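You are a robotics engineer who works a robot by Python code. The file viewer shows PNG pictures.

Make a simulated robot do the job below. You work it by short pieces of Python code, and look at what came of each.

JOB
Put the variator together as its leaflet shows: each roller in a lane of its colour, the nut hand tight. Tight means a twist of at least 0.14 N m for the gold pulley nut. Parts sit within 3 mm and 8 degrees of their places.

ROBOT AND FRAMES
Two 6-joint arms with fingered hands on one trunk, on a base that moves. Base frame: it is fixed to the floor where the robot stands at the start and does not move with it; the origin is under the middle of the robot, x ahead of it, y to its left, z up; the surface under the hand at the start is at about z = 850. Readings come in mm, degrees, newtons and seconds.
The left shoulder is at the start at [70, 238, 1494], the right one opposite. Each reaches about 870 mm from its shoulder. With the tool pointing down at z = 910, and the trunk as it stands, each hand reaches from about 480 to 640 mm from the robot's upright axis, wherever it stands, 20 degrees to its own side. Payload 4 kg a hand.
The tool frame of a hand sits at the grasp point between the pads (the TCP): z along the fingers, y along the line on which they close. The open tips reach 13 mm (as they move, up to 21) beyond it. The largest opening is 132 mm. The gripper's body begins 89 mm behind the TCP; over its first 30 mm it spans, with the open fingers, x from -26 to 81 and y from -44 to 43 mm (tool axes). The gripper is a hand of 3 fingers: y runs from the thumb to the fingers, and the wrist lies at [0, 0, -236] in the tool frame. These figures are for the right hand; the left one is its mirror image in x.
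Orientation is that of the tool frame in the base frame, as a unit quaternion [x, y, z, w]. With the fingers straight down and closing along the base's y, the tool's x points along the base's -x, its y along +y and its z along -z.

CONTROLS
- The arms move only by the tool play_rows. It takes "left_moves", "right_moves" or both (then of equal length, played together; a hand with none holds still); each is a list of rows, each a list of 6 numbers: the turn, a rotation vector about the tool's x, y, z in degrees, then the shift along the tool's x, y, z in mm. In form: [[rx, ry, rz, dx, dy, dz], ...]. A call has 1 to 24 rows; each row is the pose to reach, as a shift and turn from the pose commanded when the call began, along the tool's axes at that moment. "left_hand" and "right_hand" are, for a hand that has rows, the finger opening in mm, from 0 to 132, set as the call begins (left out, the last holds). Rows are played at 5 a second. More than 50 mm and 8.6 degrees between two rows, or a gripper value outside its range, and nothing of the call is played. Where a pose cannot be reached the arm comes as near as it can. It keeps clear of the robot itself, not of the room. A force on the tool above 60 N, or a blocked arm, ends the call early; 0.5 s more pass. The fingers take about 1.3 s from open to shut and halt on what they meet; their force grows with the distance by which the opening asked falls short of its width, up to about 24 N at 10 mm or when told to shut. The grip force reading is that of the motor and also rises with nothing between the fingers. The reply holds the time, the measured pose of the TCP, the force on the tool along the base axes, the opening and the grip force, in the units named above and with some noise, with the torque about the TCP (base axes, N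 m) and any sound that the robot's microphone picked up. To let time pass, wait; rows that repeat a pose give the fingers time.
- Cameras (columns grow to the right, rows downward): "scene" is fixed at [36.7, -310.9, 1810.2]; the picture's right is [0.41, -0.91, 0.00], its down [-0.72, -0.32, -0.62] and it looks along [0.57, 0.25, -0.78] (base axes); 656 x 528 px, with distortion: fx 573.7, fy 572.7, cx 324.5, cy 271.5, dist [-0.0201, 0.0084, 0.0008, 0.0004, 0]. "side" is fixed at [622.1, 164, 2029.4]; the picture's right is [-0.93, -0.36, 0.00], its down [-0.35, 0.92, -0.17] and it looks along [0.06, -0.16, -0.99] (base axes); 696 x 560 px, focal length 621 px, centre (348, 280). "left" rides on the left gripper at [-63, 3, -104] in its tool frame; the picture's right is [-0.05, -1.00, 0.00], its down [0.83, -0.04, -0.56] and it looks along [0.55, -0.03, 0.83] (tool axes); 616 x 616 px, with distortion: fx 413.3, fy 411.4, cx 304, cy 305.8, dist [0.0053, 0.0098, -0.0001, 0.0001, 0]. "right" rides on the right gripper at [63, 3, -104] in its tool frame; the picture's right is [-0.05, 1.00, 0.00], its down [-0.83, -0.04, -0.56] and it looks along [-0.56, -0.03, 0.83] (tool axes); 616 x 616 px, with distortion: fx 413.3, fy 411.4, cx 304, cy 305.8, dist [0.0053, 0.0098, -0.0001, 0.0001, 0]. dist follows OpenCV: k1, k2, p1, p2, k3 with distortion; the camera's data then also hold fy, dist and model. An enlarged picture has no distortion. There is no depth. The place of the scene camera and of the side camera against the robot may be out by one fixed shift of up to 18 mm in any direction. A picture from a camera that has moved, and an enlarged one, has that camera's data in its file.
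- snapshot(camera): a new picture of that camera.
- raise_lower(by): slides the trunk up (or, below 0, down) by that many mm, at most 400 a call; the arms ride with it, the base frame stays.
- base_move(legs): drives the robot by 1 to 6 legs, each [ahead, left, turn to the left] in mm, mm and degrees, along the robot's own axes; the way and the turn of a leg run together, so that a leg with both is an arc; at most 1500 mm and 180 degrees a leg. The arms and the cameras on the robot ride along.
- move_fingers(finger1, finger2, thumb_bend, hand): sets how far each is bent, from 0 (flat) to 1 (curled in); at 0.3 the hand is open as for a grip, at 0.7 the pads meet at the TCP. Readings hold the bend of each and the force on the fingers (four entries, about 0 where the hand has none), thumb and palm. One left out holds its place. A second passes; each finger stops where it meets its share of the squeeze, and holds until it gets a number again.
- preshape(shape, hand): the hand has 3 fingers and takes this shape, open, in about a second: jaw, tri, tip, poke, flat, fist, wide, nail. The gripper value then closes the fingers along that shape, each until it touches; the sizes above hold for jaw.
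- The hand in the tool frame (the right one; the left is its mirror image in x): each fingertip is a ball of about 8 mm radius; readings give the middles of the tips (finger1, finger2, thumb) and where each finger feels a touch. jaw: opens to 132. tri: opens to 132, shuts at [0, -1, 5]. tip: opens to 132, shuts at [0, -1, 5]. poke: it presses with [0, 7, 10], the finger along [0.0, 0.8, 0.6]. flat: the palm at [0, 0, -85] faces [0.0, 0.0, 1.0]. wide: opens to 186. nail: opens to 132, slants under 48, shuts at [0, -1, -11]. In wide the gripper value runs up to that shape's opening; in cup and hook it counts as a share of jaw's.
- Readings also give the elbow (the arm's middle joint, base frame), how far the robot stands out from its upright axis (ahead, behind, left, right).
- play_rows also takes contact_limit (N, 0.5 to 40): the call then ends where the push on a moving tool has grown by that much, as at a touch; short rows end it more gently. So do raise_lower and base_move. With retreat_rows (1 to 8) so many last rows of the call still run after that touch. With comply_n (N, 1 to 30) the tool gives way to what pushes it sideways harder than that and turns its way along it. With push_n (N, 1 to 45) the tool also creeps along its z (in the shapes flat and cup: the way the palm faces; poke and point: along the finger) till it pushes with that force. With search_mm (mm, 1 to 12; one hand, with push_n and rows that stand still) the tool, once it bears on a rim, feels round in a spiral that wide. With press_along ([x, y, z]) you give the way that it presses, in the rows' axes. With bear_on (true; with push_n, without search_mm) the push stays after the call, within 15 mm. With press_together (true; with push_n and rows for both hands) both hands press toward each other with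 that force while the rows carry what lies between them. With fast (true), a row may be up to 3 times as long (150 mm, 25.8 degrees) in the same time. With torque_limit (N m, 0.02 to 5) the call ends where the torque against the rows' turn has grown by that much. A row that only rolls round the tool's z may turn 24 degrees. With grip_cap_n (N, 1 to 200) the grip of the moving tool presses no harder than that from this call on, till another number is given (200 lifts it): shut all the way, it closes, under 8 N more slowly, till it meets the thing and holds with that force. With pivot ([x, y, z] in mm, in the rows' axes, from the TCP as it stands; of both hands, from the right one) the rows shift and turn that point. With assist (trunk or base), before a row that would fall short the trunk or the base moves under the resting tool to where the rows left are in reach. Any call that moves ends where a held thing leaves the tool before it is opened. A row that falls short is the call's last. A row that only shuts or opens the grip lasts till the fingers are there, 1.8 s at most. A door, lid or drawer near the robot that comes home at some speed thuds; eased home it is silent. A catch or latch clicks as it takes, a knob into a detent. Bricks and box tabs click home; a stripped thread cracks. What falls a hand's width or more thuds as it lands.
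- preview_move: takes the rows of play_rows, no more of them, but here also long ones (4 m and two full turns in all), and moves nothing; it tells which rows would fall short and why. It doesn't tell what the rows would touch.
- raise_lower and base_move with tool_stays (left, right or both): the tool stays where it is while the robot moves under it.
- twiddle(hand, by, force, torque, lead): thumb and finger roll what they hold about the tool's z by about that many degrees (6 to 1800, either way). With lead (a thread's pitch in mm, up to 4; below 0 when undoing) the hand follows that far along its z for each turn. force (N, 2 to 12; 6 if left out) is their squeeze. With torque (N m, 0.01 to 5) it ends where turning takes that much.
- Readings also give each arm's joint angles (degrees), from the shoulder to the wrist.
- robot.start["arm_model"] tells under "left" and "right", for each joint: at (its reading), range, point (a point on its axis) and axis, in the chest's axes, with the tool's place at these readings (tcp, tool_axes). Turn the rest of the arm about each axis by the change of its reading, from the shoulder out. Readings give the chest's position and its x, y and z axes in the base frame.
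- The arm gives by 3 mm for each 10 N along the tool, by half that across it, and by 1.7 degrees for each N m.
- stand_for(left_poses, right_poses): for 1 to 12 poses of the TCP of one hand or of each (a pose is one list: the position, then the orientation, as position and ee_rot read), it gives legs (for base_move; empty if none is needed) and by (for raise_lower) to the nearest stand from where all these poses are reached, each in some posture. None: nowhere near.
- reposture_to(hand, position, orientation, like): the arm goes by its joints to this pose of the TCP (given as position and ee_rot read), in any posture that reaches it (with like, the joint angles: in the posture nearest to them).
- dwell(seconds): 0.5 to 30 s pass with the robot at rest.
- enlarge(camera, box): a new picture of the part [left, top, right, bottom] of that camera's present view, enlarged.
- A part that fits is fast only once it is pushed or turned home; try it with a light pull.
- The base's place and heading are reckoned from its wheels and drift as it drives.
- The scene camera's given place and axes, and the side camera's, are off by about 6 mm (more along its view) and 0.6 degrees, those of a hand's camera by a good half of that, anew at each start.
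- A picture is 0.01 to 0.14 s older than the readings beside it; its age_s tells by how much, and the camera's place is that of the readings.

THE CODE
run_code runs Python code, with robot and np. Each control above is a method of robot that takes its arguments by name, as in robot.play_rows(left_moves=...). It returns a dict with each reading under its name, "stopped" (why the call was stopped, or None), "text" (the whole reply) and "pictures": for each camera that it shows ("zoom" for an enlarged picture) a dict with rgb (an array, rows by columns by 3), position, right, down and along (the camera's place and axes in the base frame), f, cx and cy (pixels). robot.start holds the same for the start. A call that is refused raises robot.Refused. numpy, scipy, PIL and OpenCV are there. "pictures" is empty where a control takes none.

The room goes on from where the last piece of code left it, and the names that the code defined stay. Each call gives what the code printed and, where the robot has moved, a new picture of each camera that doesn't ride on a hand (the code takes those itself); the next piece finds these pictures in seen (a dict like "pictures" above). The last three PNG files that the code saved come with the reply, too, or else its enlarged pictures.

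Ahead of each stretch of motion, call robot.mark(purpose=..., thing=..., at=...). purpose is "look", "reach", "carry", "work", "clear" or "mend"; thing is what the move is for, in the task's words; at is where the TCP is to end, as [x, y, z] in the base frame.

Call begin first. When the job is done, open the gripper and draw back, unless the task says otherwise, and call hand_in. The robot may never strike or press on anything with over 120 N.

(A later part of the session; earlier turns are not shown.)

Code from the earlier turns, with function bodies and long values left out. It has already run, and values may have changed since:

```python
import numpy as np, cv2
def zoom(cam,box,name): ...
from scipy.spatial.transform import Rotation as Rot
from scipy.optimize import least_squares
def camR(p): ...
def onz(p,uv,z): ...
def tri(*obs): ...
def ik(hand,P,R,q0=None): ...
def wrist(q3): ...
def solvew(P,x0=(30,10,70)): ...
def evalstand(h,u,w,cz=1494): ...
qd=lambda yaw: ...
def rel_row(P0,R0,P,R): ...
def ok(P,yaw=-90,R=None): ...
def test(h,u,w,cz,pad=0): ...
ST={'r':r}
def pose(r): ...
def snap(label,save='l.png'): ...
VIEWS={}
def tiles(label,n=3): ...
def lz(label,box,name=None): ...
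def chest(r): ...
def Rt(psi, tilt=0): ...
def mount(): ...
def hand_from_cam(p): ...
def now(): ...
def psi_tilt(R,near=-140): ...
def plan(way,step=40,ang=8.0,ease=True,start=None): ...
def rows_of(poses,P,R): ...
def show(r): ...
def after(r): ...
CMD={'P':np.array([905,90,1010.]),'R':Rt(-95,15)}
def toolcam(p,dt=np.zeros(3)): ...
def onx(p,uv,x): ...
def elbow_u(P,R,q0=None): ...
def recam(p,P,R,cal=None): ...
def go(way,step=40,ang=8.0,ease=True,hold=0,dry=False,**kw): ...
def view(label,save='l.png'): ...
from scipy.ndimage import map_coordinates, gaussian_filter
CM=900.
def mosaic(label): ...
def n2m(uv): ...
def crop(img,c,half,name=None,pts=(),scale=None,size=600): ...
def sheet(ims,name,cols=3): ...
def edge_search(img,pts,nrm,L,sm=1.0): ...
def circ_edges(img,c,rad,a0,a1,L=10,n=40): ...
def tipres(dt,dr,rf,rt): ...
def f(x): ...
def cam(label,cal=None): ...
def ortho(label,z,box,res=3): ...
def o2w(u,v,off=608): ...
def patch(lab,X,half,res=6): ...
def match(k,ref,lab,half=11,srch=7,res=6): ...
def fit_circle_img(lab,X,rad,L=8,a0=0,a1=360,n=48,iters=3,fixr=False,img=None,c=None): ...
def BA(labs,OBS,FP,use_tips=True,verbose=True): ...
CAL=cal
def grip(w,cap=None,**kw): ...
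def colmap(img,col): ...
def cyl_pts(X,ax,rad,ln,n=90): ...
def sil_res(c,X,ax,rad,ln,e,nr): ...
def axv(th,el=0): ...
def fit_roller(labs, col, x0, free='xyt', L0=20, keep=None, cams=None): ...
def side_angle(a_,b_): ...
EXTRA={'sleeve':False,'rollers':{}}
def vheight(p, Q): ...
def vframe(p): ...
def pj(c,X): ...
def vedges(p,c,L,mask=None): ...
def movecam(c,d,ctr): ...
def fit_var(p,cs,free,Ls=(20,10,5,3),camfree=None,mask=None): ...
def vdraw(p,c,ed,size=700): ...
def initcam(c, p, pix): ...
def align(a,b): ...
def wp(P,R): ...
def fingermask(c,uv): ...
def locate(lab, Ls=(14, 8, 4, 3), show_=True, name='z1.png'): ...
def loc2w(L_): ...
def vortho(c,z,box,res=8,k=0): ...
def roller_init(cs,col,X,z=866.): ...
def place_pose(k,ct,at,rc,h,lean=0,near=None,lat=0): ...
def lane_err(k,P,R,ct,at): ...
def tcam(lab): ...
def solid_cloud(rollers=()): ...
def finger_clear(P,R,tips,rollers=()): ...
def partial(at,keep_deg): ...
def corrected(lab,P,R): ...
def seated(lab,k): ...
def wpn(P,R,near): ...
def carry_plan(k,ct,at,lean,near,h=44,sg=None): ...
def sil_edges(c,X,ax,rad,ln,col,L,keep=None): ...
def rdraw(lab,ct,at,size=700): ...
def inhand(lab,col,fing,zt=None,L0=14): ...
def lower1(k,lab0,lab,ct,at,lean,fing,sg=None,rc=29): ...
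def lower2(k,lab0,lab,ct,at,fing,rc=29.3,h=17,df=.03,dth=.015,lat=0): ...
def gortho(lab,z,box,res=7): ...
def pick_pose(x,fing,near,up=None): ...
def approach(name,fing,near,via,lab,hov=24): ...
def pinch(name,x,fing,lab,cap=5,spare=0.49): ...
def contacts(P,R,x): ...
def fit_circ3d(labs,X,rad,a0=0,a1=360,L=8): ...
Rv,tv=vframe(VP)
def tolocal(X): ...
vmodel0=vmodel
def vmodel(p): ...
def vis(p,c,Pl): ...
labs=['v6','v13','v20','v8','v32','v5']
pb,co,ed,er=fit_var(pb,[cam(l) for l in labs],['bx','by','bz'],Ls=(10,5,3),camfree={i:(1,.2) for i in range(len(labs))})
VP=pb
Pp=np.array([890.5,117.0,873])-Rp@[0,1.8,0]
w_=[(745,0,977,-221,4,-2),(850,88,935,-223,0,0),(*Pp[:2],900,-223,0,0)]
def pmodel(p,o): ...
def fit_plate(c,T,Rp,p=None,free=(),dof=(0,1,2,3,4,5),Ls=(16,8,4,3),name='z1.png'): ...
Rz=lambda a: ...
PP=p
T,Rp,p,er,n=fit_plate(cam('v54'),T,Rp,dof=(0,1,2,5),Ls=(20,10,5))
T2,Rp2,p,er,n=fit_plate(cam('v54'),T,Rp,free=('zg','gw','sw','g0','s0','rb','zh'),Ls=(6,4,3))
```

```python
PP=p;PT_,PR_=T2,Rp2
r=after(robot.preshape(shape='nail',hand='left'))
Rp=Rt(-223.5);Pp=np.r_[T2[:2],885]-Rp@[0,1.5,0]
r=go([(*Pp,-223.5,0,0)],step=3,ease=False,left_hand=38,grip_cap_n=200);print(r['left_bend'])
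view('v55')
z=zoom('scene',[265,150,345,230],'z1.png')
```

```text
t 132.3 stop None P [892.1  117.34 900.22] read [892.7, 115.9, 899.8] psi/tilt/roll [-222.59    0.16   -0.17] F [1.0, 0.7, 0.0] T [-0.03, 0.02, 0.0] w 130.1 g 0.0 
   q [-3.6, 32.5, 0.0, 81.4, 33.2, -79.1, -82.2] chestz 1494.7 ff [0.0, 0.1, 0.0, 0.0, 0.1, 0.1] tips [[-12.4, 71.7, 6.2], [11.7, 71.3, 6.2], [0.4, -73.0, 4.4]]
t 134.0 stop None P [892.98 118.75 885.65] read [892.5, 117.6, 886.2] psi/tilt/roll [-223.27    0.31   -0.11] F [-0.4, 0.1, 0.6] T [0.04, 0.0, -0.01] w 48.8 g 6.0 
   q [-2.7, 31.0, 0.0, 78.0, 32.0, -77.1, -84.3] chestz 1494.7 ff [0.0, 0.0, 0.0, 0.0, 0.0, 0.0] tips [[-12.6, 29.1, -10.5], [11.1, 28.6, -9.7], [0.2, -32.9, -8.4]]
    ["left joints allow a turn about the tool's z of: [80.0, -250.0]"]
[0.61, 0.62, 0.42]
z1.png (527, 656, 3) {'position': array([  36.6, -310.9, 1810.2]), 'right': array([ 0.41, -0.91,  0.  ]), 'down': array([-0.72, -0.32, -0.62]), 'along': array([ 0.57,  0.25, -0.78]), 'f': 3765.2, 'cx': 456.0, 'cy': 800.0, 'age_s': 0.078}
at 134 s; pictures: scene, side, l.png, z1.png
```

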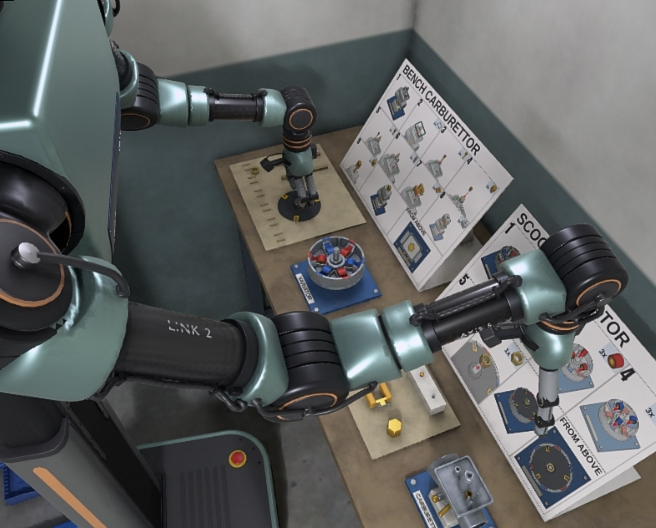

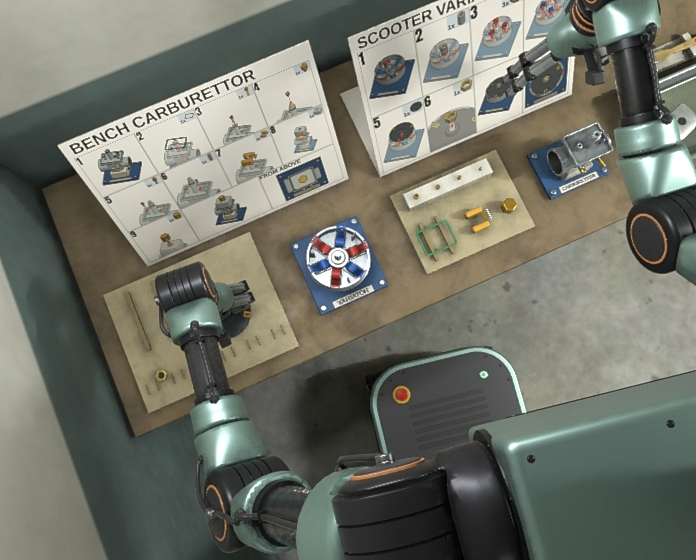

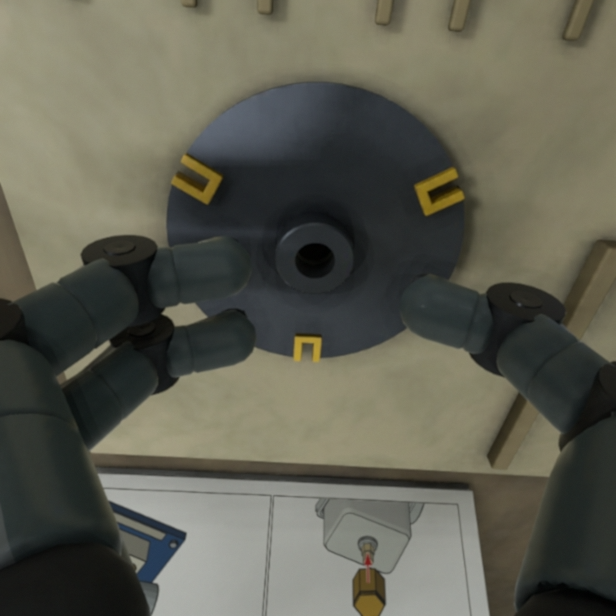

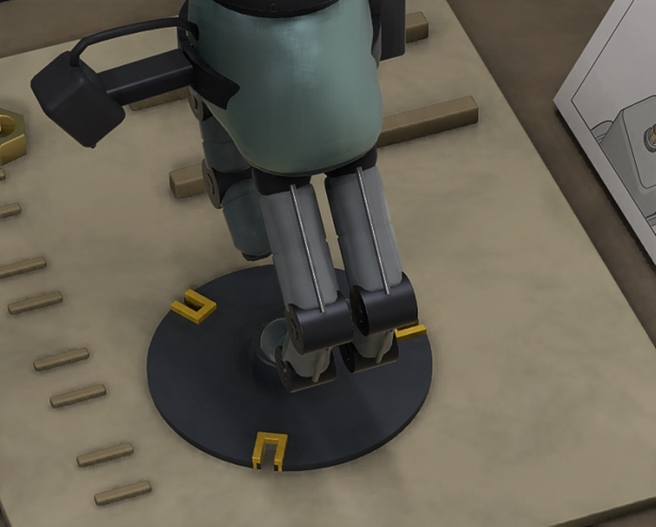

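```python
z=zoom('scene',[282,168,322,208],'z1.png')
z=zoom('left',[140,220,280,380],'z2.png')
z=zoom('left',[380,240,520,380],'z3.png')
```

```text
z1.png (527, 656, 3) {'position': array([  36.6, -310.9, 1810.2]), 'right': array([ 0.41, -0.91,  0.  ]), 'down': array([-0.72, -0.32, -0.62]), 'along': array([ 0.57,  0.25, -0.78]), 'f': 7538.3, 'cx': 624.1, 'cy': 1364.0, 'age_s': 0.078}
z2.png (616, 616, 3) {'position': array([845.6, 159.5, 990. ]), 'right': array([ 0.65,  0.76, -0.  ]), 'down': array([ 0.64, -0.54,  0.55]), 'along': array([ 0.42, -0.36, -0.83]), 'f': 1583.9, 'cx': 667.8, 'cy': 330.1, 'age_s': 0.033}
z3.png (616, 616, 3) {'position': array([845.6, 159.5, 990. ]), 'right': array([ 0.65,  0.76, -0.  ]), 'down': array([ 0.64, -0.54,  0.55]), 'along': array([ 0.42, -0.36, -0.83]), 'f': 1811.6, 'cx': -330.9, 'cy': 289.4, 'age_s': 0.033}
at 134 s; pictures: z1.png, z2.png, z3.png
```

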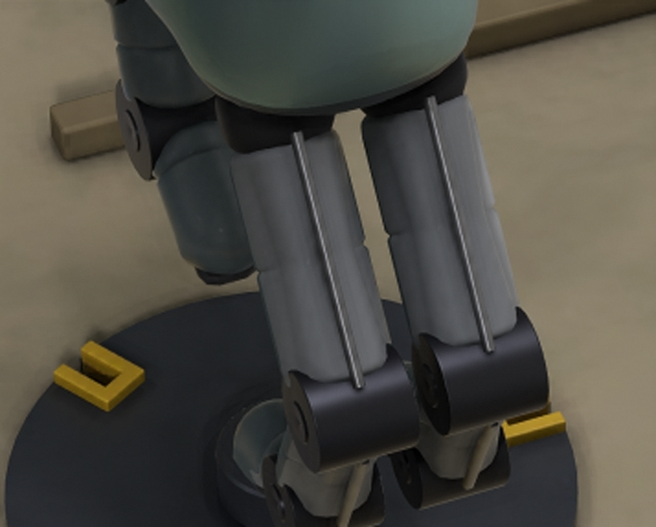

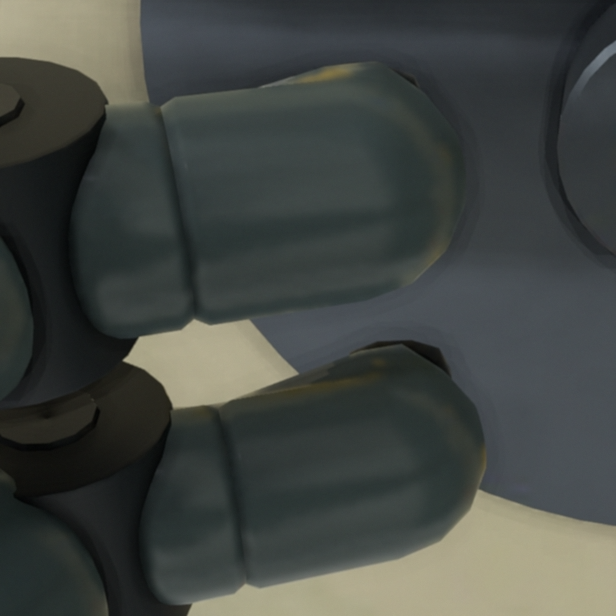

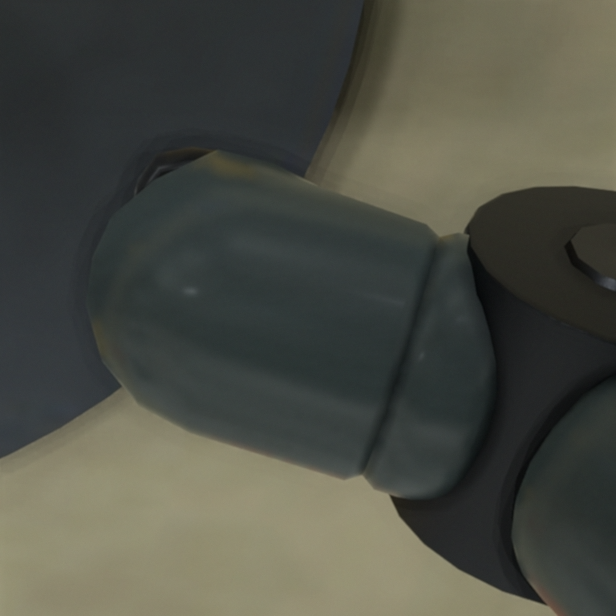

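```python
T,Rp_,p,er,n=fit_plate(cam('v55'),PT_,PR_,Ls=(16,8,4),name=None);print(T,Rot.from_matrix(Rp_).as_euler('zyx',degrees=True),er,n)
Pp=np.r_[T[:2],T[2]+3+4.5]-Rt(-223.5)@[0,1.2,0]
r=go([(*Pp,-223.5,0,0)],step=7,ease=False,contact_limit=3)
def push(n,F,**kw):
    r=robot.play_rows(left_moves=[[0,0,0,0,0,0]]*n,push_n=F,**kw);return after(r)
view('v56',None)
T,Rp_,p,er,n=fit_plate(cam('v56'),T,Rp_,Ls=(16,8,4));print(T,'in tool',CMD['R'].T@(T-CMD['P']),er,n)
```

```text
[890.46 118.84 856.47] [-43.56  -0.43  -0.08] 0.19776993203312576 210
t 135.7 stop None P [890.95 119.13 864.39] read [891.6, 116.6, 864.3] psi/tilt/roll [-223.25    0.28   -0.11] F [0.6, 0.5, -0.2] T [-0.01, 0.03, 0.0] w 38.8 g 0.0 
   q [-1.2, 29.1, 0.0, 73.1, 30.5, -74.2, -86.4] chestz 1494.7 ff [0.1, 0.0, 0.1, 0.0, 0.1, 0.1] tips [[-12.6, 26.7, -11.5], [12.4, 26.9, -11.1], [-0.1, -28.4, -12.7]]
    ["left joints allow a turn about the tool's z of: [80.0, -250.0]"]
[890.17 119.08 856.4 ] in tool [-0.38  1.22  7.58] 0.26861085384026134 206
at 136 s; pictures: scene, side, z1.png
```

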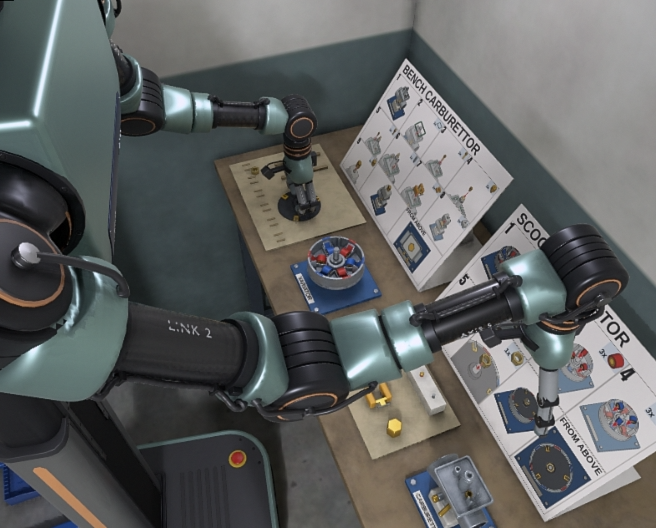

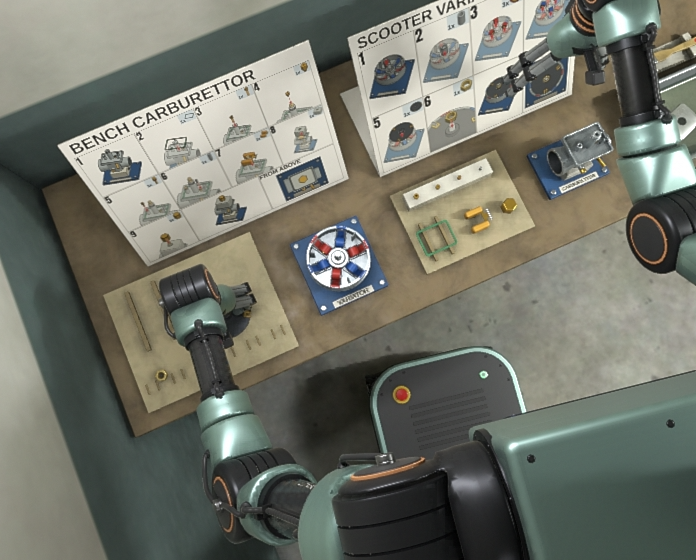

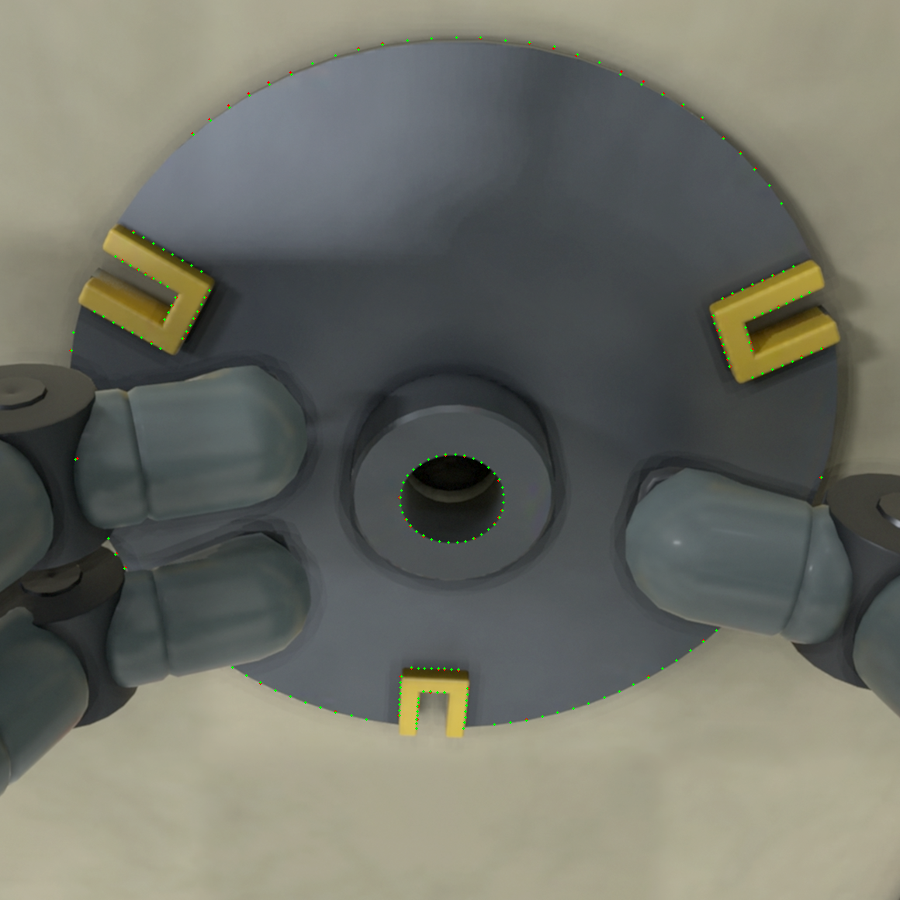

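```python
r=push(5,3);print(r['text'].split('\n')[-3:])
def resync():
    P,R=pose(ST['r']);P2,R2=now();d=((P+P2)/2-CMD['P'])@CMD['R'][:,2];CMD['P']=CMD['P']+d*CMD['R'][:,2];print('resync',d)
resync();view('v57',None)
T,Rp_,p,er,n=fit_plate(cam('v57'),T,Rp_,Ls=(20,10,4),name=None);print(T,'in tool',CMD['R'].T@(T-CMD['P']),er,n)
if r['left_ft_force'][2]>1.5:
    r=push(4,3,left_hand=0,grip_cap_n=12);resync()
view('v58')
T,Rp_,p,er,n=fit_plate(cam('v58'),T,Rp_,Ls=(20,10,4));print(T,'in tool',CMD['R'].T@(T-CMD['P']),Rot.from_matrix(Rp_).as_euler('zyx',degrees=True),er,n)
```

```text
t 137.0 stop None P [890.76 118.67 859.26] read [890.9, 116.5, 858.4] psi/tilt/roll [-223.21    0.21   -0.19] F [-0.2, 0.4, -0.2] T [0.02, 0.01, 0.01] w 38.8 g 0.0 
   q [-0.9, 28.5, 0.0, 71.9, 30.1, -73.4, -86.9] chestz 1494.7 ff [0.0, 0.0, 0.0, 0.0, 0.0, 0.0] tips [[-12.6, 26.7, -11.5], [12.4, 26.9, -11.1], [-0.1, -28.4, -12.7]]
    ["left joints allow a turn about the tool's z of: [80.0, -260.0]"]
['stands out: [634.0, 253.0, 528.0, 298.0]', 'chest position: [304.2, 178.2, 1494.7]', 'chest axes: [[0.5689, -0.8224, -0.0025], [0.8224, 0.5689, -0.0009], [0.0021, -0.0015, 1.0]]']
resync 5.143282330064039
[890.82 118.92 856.8 ] in tool [0.21 0.89 2.03] 0.2657194933993161 205
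[890.82 118.91 856.8 ] in tool [0.21 0.9  2.03] [-43.55  -0.49  -0.04] 0.25998811018901796 207
at 137 s; pictures: scene, side, l.png, z1.png
```

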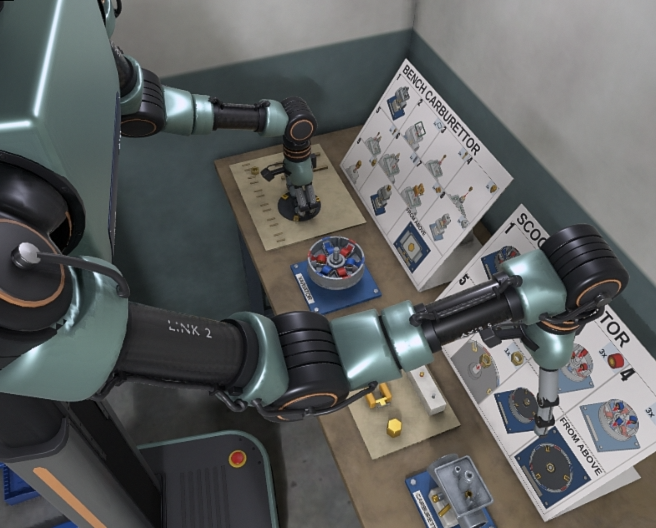

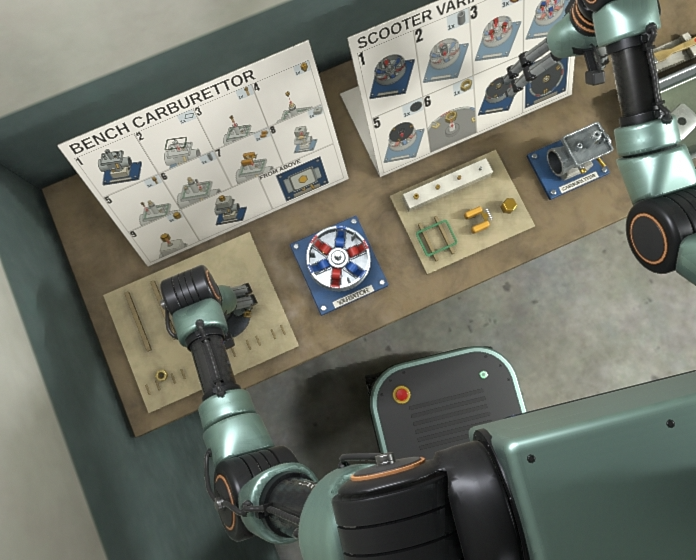

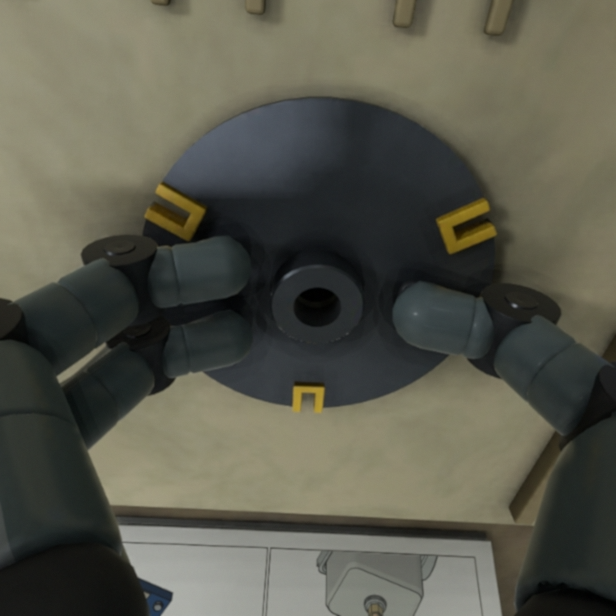

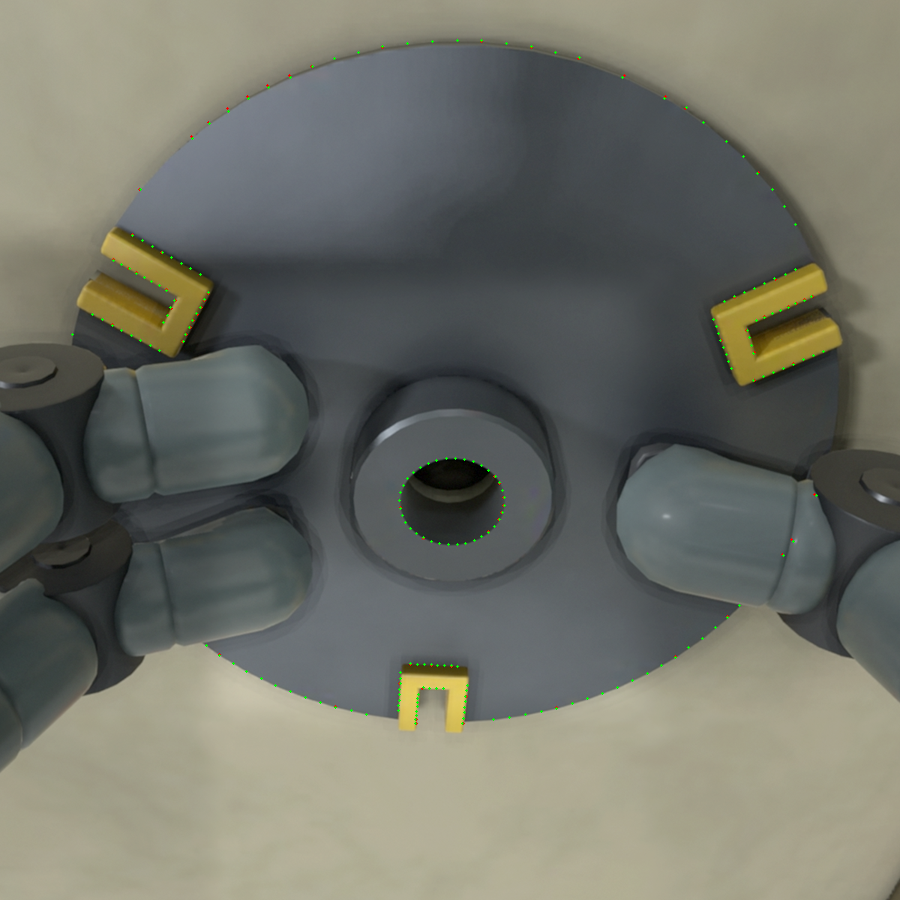

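```python
r=push(5,3);resync();view('v59',None)
T,Rp_,p,er,n=fit_plate(cam('v59'),T,Rp_,Ls=(20,10,4),name=None);print(T,'in tool',CMD['R'].T@(T-CMD['P']),er,n)
if r['left_ft_force'][2]>1.2:
    r=push(4,3,left_hand=0,grip_cap_n=12);resync()
view('v60')
T,Rp_,p,er,n=fit_plate(cam('v60'),T,Rp_,Ls=(20,10,4));print(T,'in tool',CMD['R'].T@(T-CMD['P']),Rot.from_matrix(Rp_).as_euler('zyx',degrees=True),er,n)
```

```text
t 138.5 stop None P [890.88 119.04 855.44] read [892.1, 119.0, 854.9] psi/tilt/roll [-223.2     0.23   -0.16] F [-1.1, 0.3, 3.0] T [-0.01, 0.04, 0.0] w 38.8 g 0.1 
   q [-0.6, 28.3, 0.0, 71.0, 30.0, -72.8, -87.3] chestz 1493.6 ff [1.2, 1.4, 0.0, 0.1, 0.9, 0.0] tips [[-12.6, 26.7, -11.5], [12.4, 26.9, -11.1], [-0.2, -28.0, -12.0]]
    ["left joints allow a turn about the tool's z of: [80.0, -260.0]"]
resync 3.6605198401152848
[890.91 118.62 856.03] in tool [ 0.47  1.05 -0.86] 0.29436016764876977 207
t 139.8 stop None P [891.51 119.32 855.56] read [892.7, 118.6, 856.7] psi/tilt/roll [-223.2     0.21   -0.07] F [-0.2, -0.3, 2.5] T [-0.02, -0.01, 0.02] w 19.9 g 11.2 
   q [-0.6, 28.3, 0.0, 71.0, 29.9, -72.8, -87.3] chestz 1493.6 ff [1.2, 2.0, 0.1, 0.0, 2.8, 0.1] tips [[-11.6, 16.8, -11.2], [12.3, 18.7, -11.2], [0.4, -18.9, -12.3]]
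    ["left joints allow a turn about the tool's z of: [80.0, -260.0]"]
resync -0.9627068874248152
[890.39 118.44 856.74] in tool [ 0.22  1.53 -0.61] [-43.56  -0.39  -0.1 ] 0.28626164332739357 202
at 140 s; pictures: scene, side, l.png, z1.png
```

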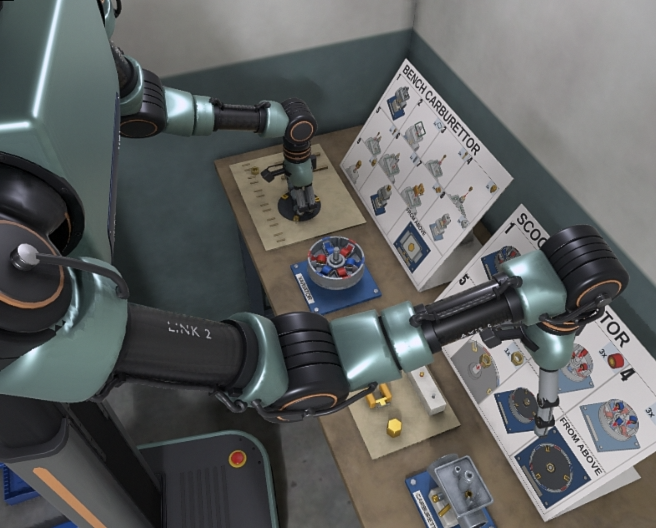

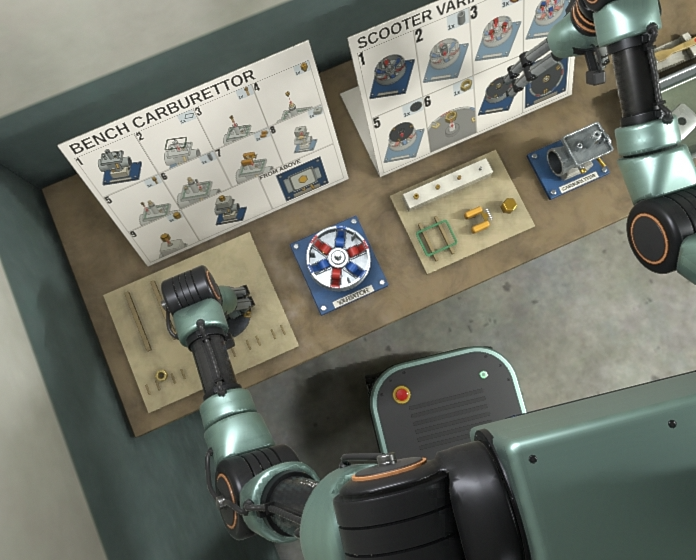

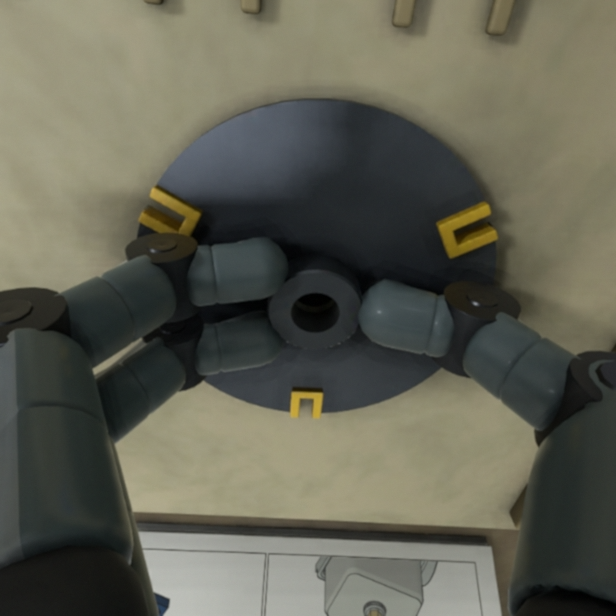

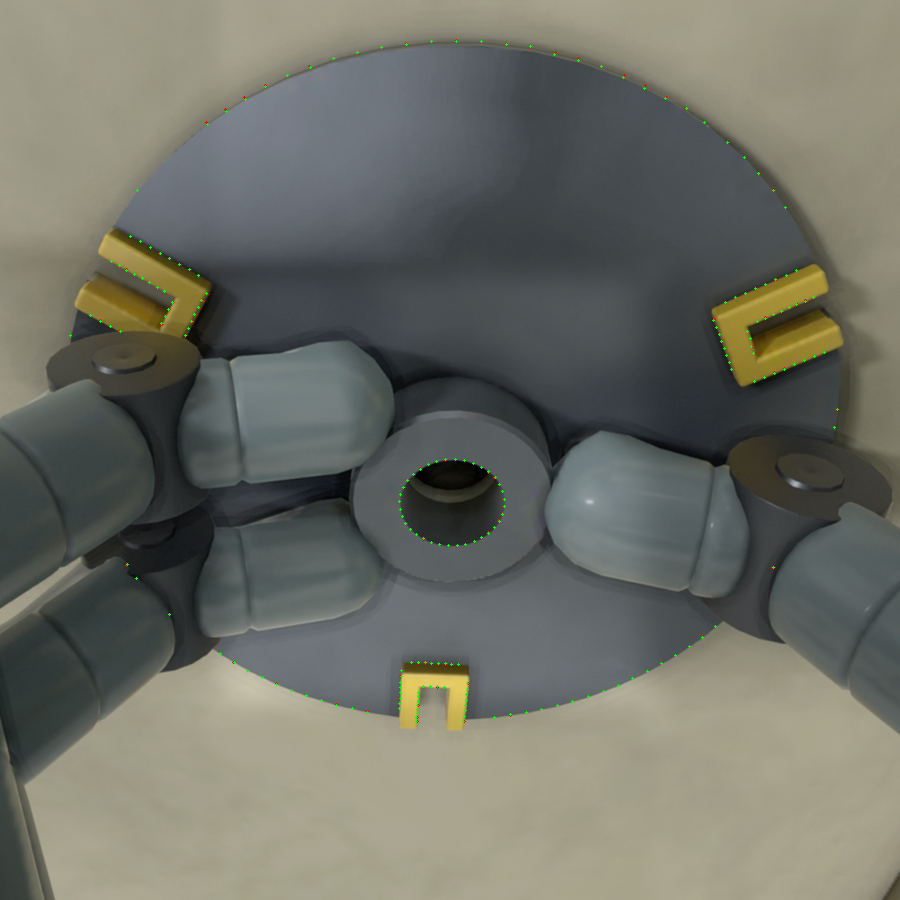

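```python
robot.mark(purpose='carry',thing='ramp plate',at=[722.6,-44,928])
r=robot.play_rows(left_moves=[[0,0,0,0,0,0],[0,0,0,0,0,0],[0,0,0,0,0,-4],[0,0,0,0,0,-11],[0,0,0,0,0,-18]])
CMD['P']=CMD['P']-18*CMD['R'][:,2];after(r)
view('v61')
T,Rp_,p,er,n=fit_plate(cam('v61'),T+[0,0,17.5],Rp_,Ls=(24,12,6,4));print(T,'in tool',CMD['R'].T@(T-CMD['P']),Rot.from_matrix(Rp_).as_euler('zyx',degrees=True),er,n)
```

```text
t 141.2 stop None P [891.   119.05 872.96] read [892.3, 119.3, 872.5] psi/tilt/roll [-223.29    0.31   -0.09] F [0.0, -0.2, -1.1] T [-0.01, -0.02, -0.02] w 16.7 g 12.2 
   q [-2.3, 29.9, 0.0, 75.6, 31.1, -75.4, -85.3] chestz 1494.1 ff [4.6, 4.7, 0.0, 0.0, 9.5, 0.0] tips [[-12.4, 16.3, -10.9], [12.3, 15.8, -11.6], [0.1, -19.1, -12.6]]
    ["left joints allow a turn about the tool's z of: [80.0, -250.0]"]
[891.43 119.32 874.83] in tool [ 0.37  0.18 -0.7 ] [-44.01  -1.94   1.55] 0.30755627270421326 202
at 141 s; pictures: scene, side, l.png, z1.png
```

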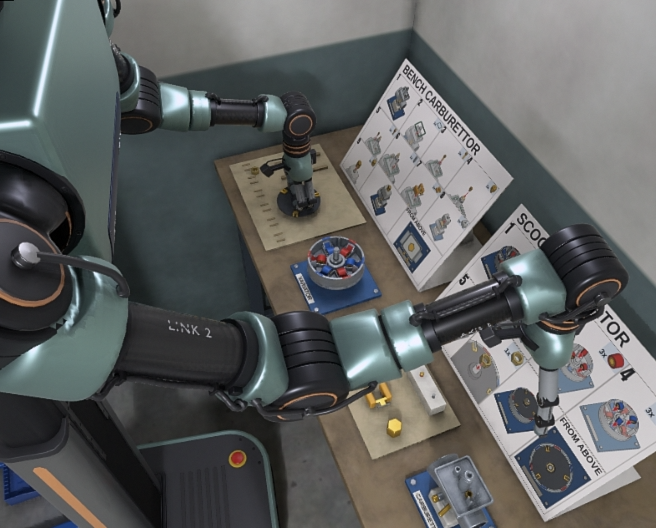

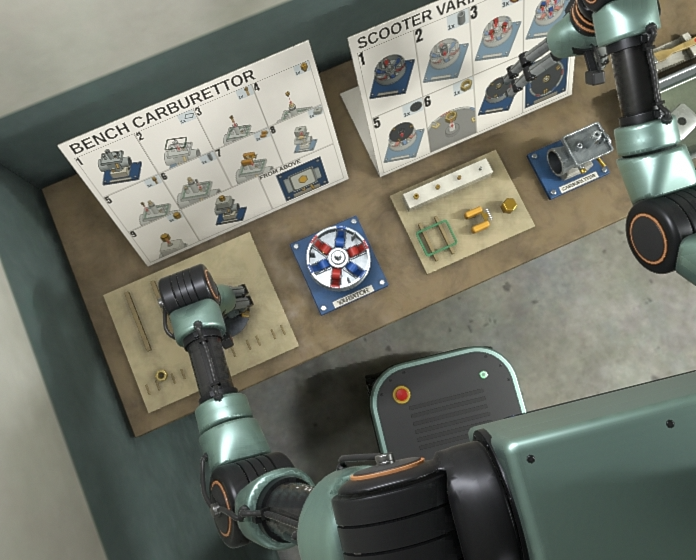

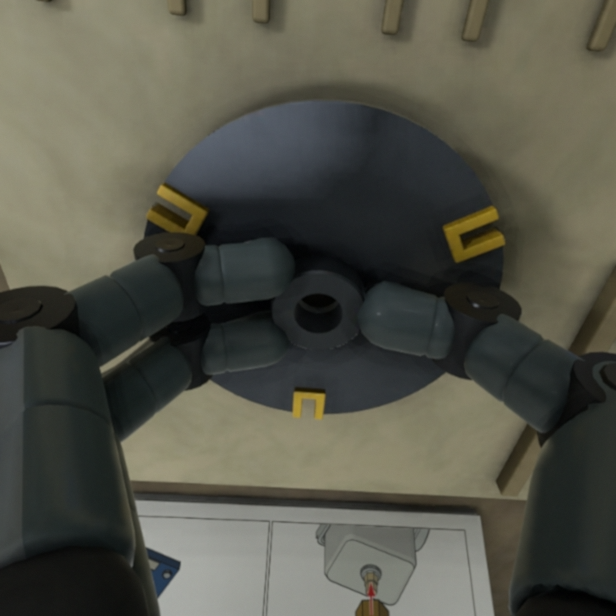

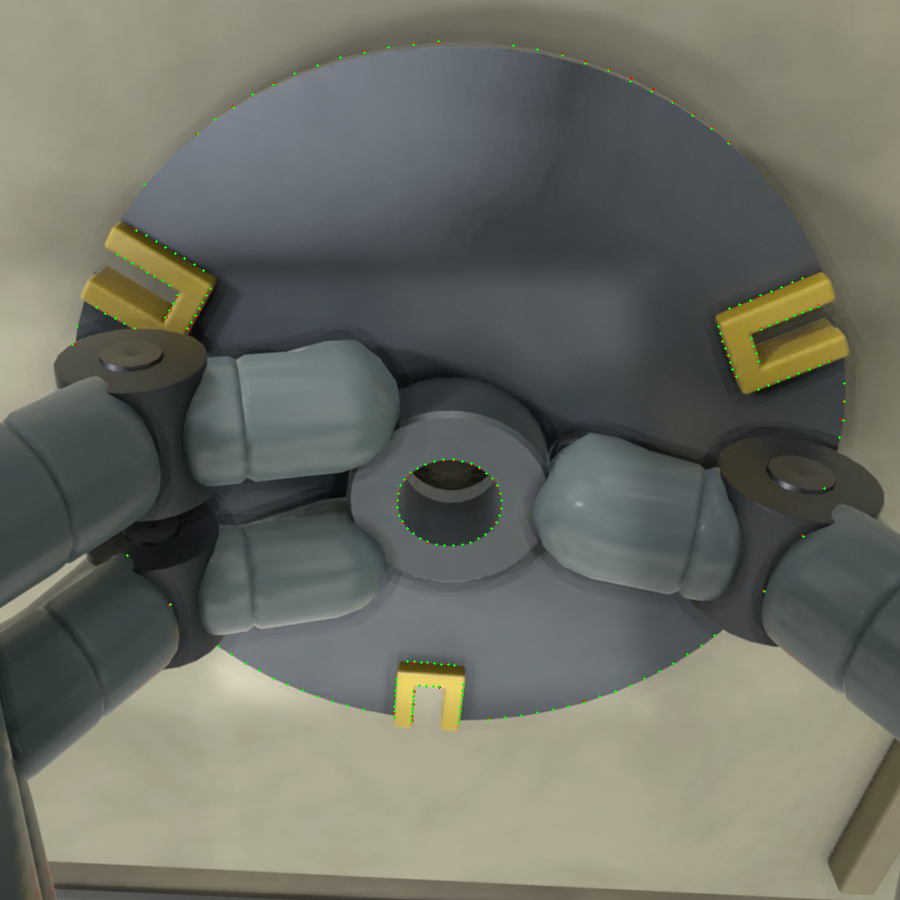

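```python
Tt=CMD['R'].T@(T-CMD['P']);Rtl=CMD['R'].T@Rp_
def plate_pose(z,dx=0,dy=0):
    R=Rz(VP['ph']+150)@Rtl.T;return np.array([VP['x']+dx,VP['y']+dy,z])-R@Tt,R
Pa,Ra=plate_pose(968,45,30);a_=wpn(Pa,Ra,-165);print(np.array(a_))
x,y,z=CMD['P'];cur=wp(CMD['P'],CMD['R'])
w_=[(x-6,y-6,z+30,-220,0,0),(830,52,955,-188,a_[4]*.7,a_[5]*.7),a_]
def platemask(c,uv):
    lab=MASK['lab'];tc_=tcam(lab);an=np.radians(np.arange(0,360,5.))
    pts=np.vstack([np.c_[52*np.cos(an),52*np.sin(an),z_+0*an] for z_ in(-.5,6.5)])@Rtl.T+Tt
    H=cv2.convexHull(pj(tc_,pts).astype(np.float32))
    return np.array([cv2.pointPolygonTest(H,(float(u),float(v)),False)<0 and v<CM-20+ (0 if abs(u-CM)>330 else 2000) for u,v in uv])
MASK={}
def locate2(lab,Ls=(14,8,4,3),name='z2.png',sig=(3,.5)):
    MASK['lab']=lab;c=cam(lab);_,co,ed,er=fit_var(VP,[c],[],Ls=Ls,camfree={0:sig},mask=platemask);c2=co[0]
    t,Rm=mount();R=camR(c2).T@Rot.from_rotvec(CAL['dr']).as_matrix()@Rm;P=c2['position']-R@(t+CAL['dt'])
    VIEWS[lab]['fit']=(P,R);Pc,Rc=VIEWS[lab]['cmd']
    print('locate',lab,'fit-cmd',P-Pc,np.degrees(Rot.from_matrix(R@Rc.T).as_rotvec()),'err',round(er,2),len(ed[0][0]))
    Rv,tv=vframe(VP);W=vmodel(VP)[0]@Rv.T+tv
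    crop(c2['rgb'],(CM,520),520,name,pts=[(pj(c2,W[ed[0][0]]),'yellow'),(ed[0][1],'lime')],size=900)
    return P,R
def plate_state(lab,name='z1.png'):
    global Tt,Rtl
    P,R=VIEWS[lab]['fit'];T,Rp_,p,er,n=fit_plate(cam(lab),P+R@Tt,R@Rtl,Ls=(12,6,4),name=name)
    Tt=R.T@(T-P);Rtl=R.T@Rp_
    e=Rot.from_matrix(Rp_@Rz(VP['ph']+150).T).as_rotvec()
    print('plate off',T-[VP['x'],VP['y'],VP['z']],'rot err',np.degrees(e),'in tool',Tt,'err',round(er,2),n)
if go(w_+[wpn(*plate_pose(964),-165),wpn(*plate_pose(929),-165)],dry=True):
    r=go(w_,step=26);view('v62');locate2('v62');plate_state('v62')
```

```text
[ 767.25  -13.94  967.3  -164.4     0.34   -2.46]
12 every row is in reach
t 143.8 stop None P [768.03 -15.7  965.16] read [767.9, -16.3, 965.9] psi/tilt/roll [-164.42    0.18   -2.41] F [-0.3, 0.3, -1.5] T [0.01, -0.03, -0.03] w 16.9 g 12.0 
   q [-0.3, 7.7, 0.0, 100.7, 8.7, -97.9, -17.5] chestz 1494.2 ff [4.7, 4.8, 0.1, 0.1, 9.9, 0.1] tips [[-12.0, 15.8, -11.6], [12.3, 15.8, -11.6], [0.0, -18.9, -11.9]]
    ["left joints allow a turn about the tool's z of: [150.0, -190.0]"]
locate v62 fit-cmd [ 0.51 -0.8  -1.24] [ 0.06 -0.26 -0.32] err 0.21 101
plate off [45.52 29.35 60.91] rot err [-0.86 -0.46 -0.62] in tool [ 0.42  0.03 -0.52] err 0.4 209
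at 144 s; pictures: scene, side, l.png, z2.png, z1.png
```

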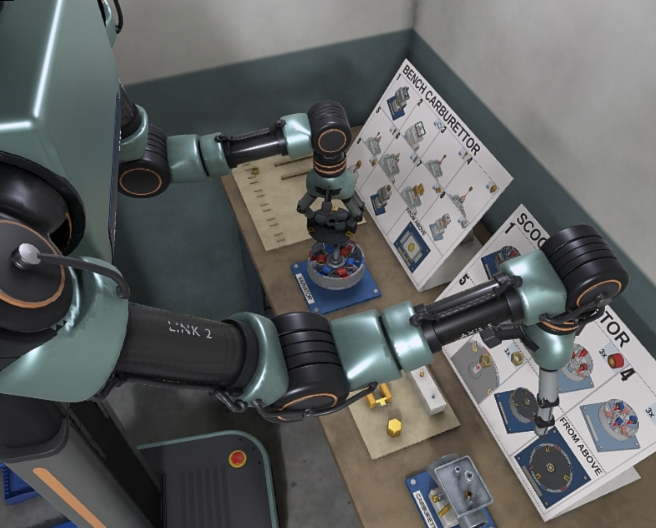

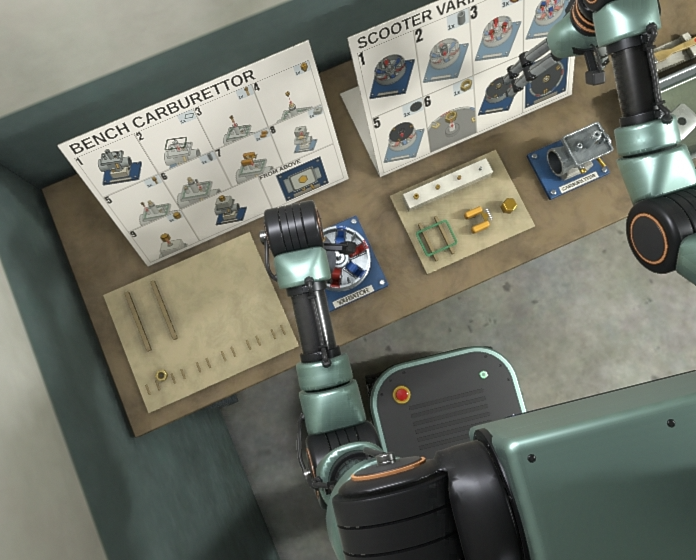

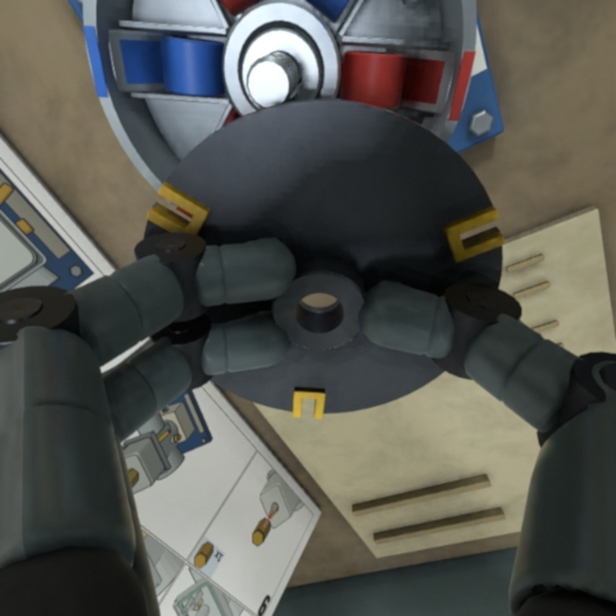

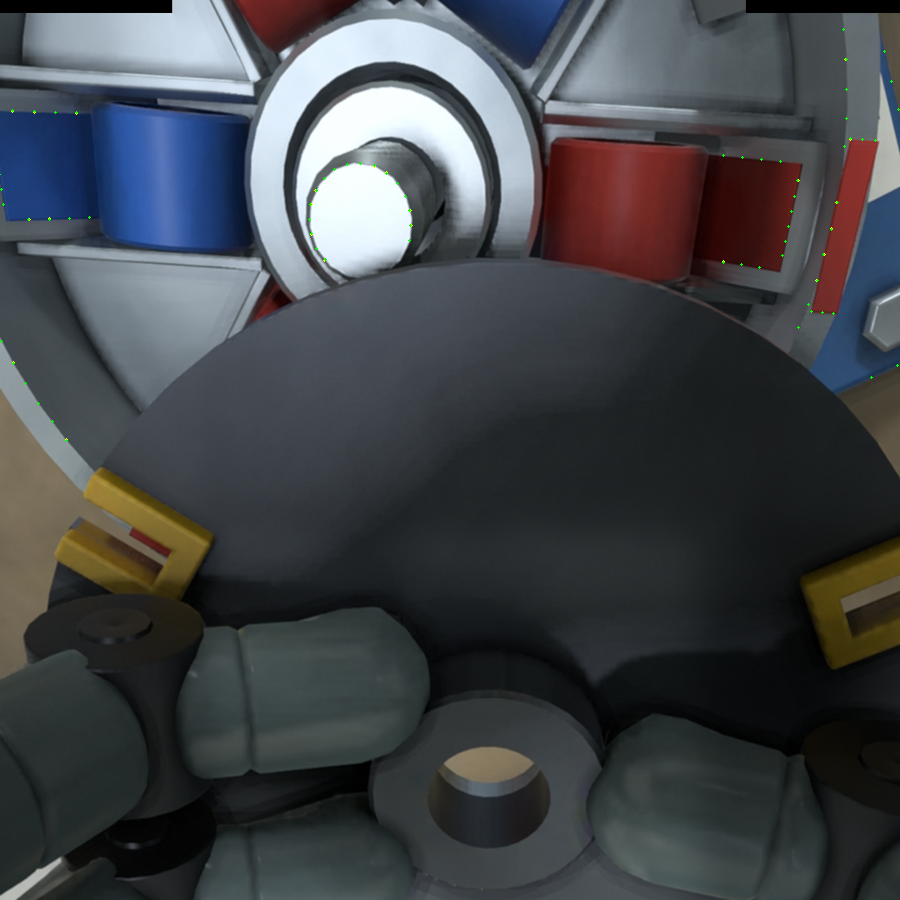

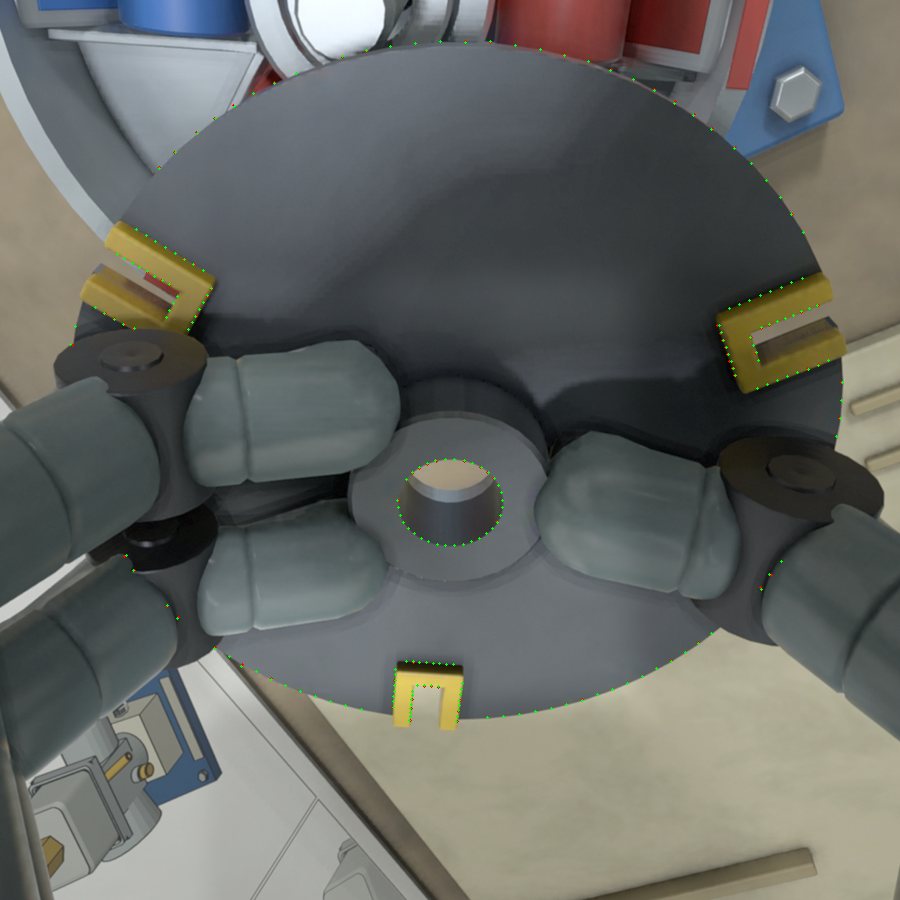

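```python
Pa,Ra=corrected('v62',*plate_pose(VP['z']+59,5,3));Pb,Rb=corrected('v62',*plate_pose(VP['z']+54.5))
r=go([wp(Pa,Ra),wp(Pb,Rb)],step=14);view('v63');locate2('v63');plate_state('v63')
```

```text
t 145.7 stop None P [720.98 -43.36 958.89] read [722.0, -44.5, 959.3] psi/tilt/roll [-163.7     0.43   -1.37] F [0.0, 0.7, -1.7] T [0.02, 0.0, 0.0] w 16.9 g 12.3 
   q [-0.2, -2.8, 0.0, 99.6, -2.0, -98.1, -18.8] chestz 1494.0 ff [4.7, 4.9, 0.0, 0.2, 10.0, 0.1] tips [[-12.0, 15.8, -11.6], [12.3, 15.8, -11.6], [0.0, -18.9, -11.9]]
    ["left joints allow a turn about the tool's z of: [150.0, -190.0]"]
locate v63 fit-cmd [ 0.08  0.37 -2.05] [ 0.08 -0.23 -0.27] err 0.14 89
plate off [-0.44  1.17 53.67] rot err [0.07 0.05 0.05] in tool [ 0.42  0.03 -0.51] err 0.37 210
at 146 s; pictures: scene, side, l.png, z2.png, z1.png
```

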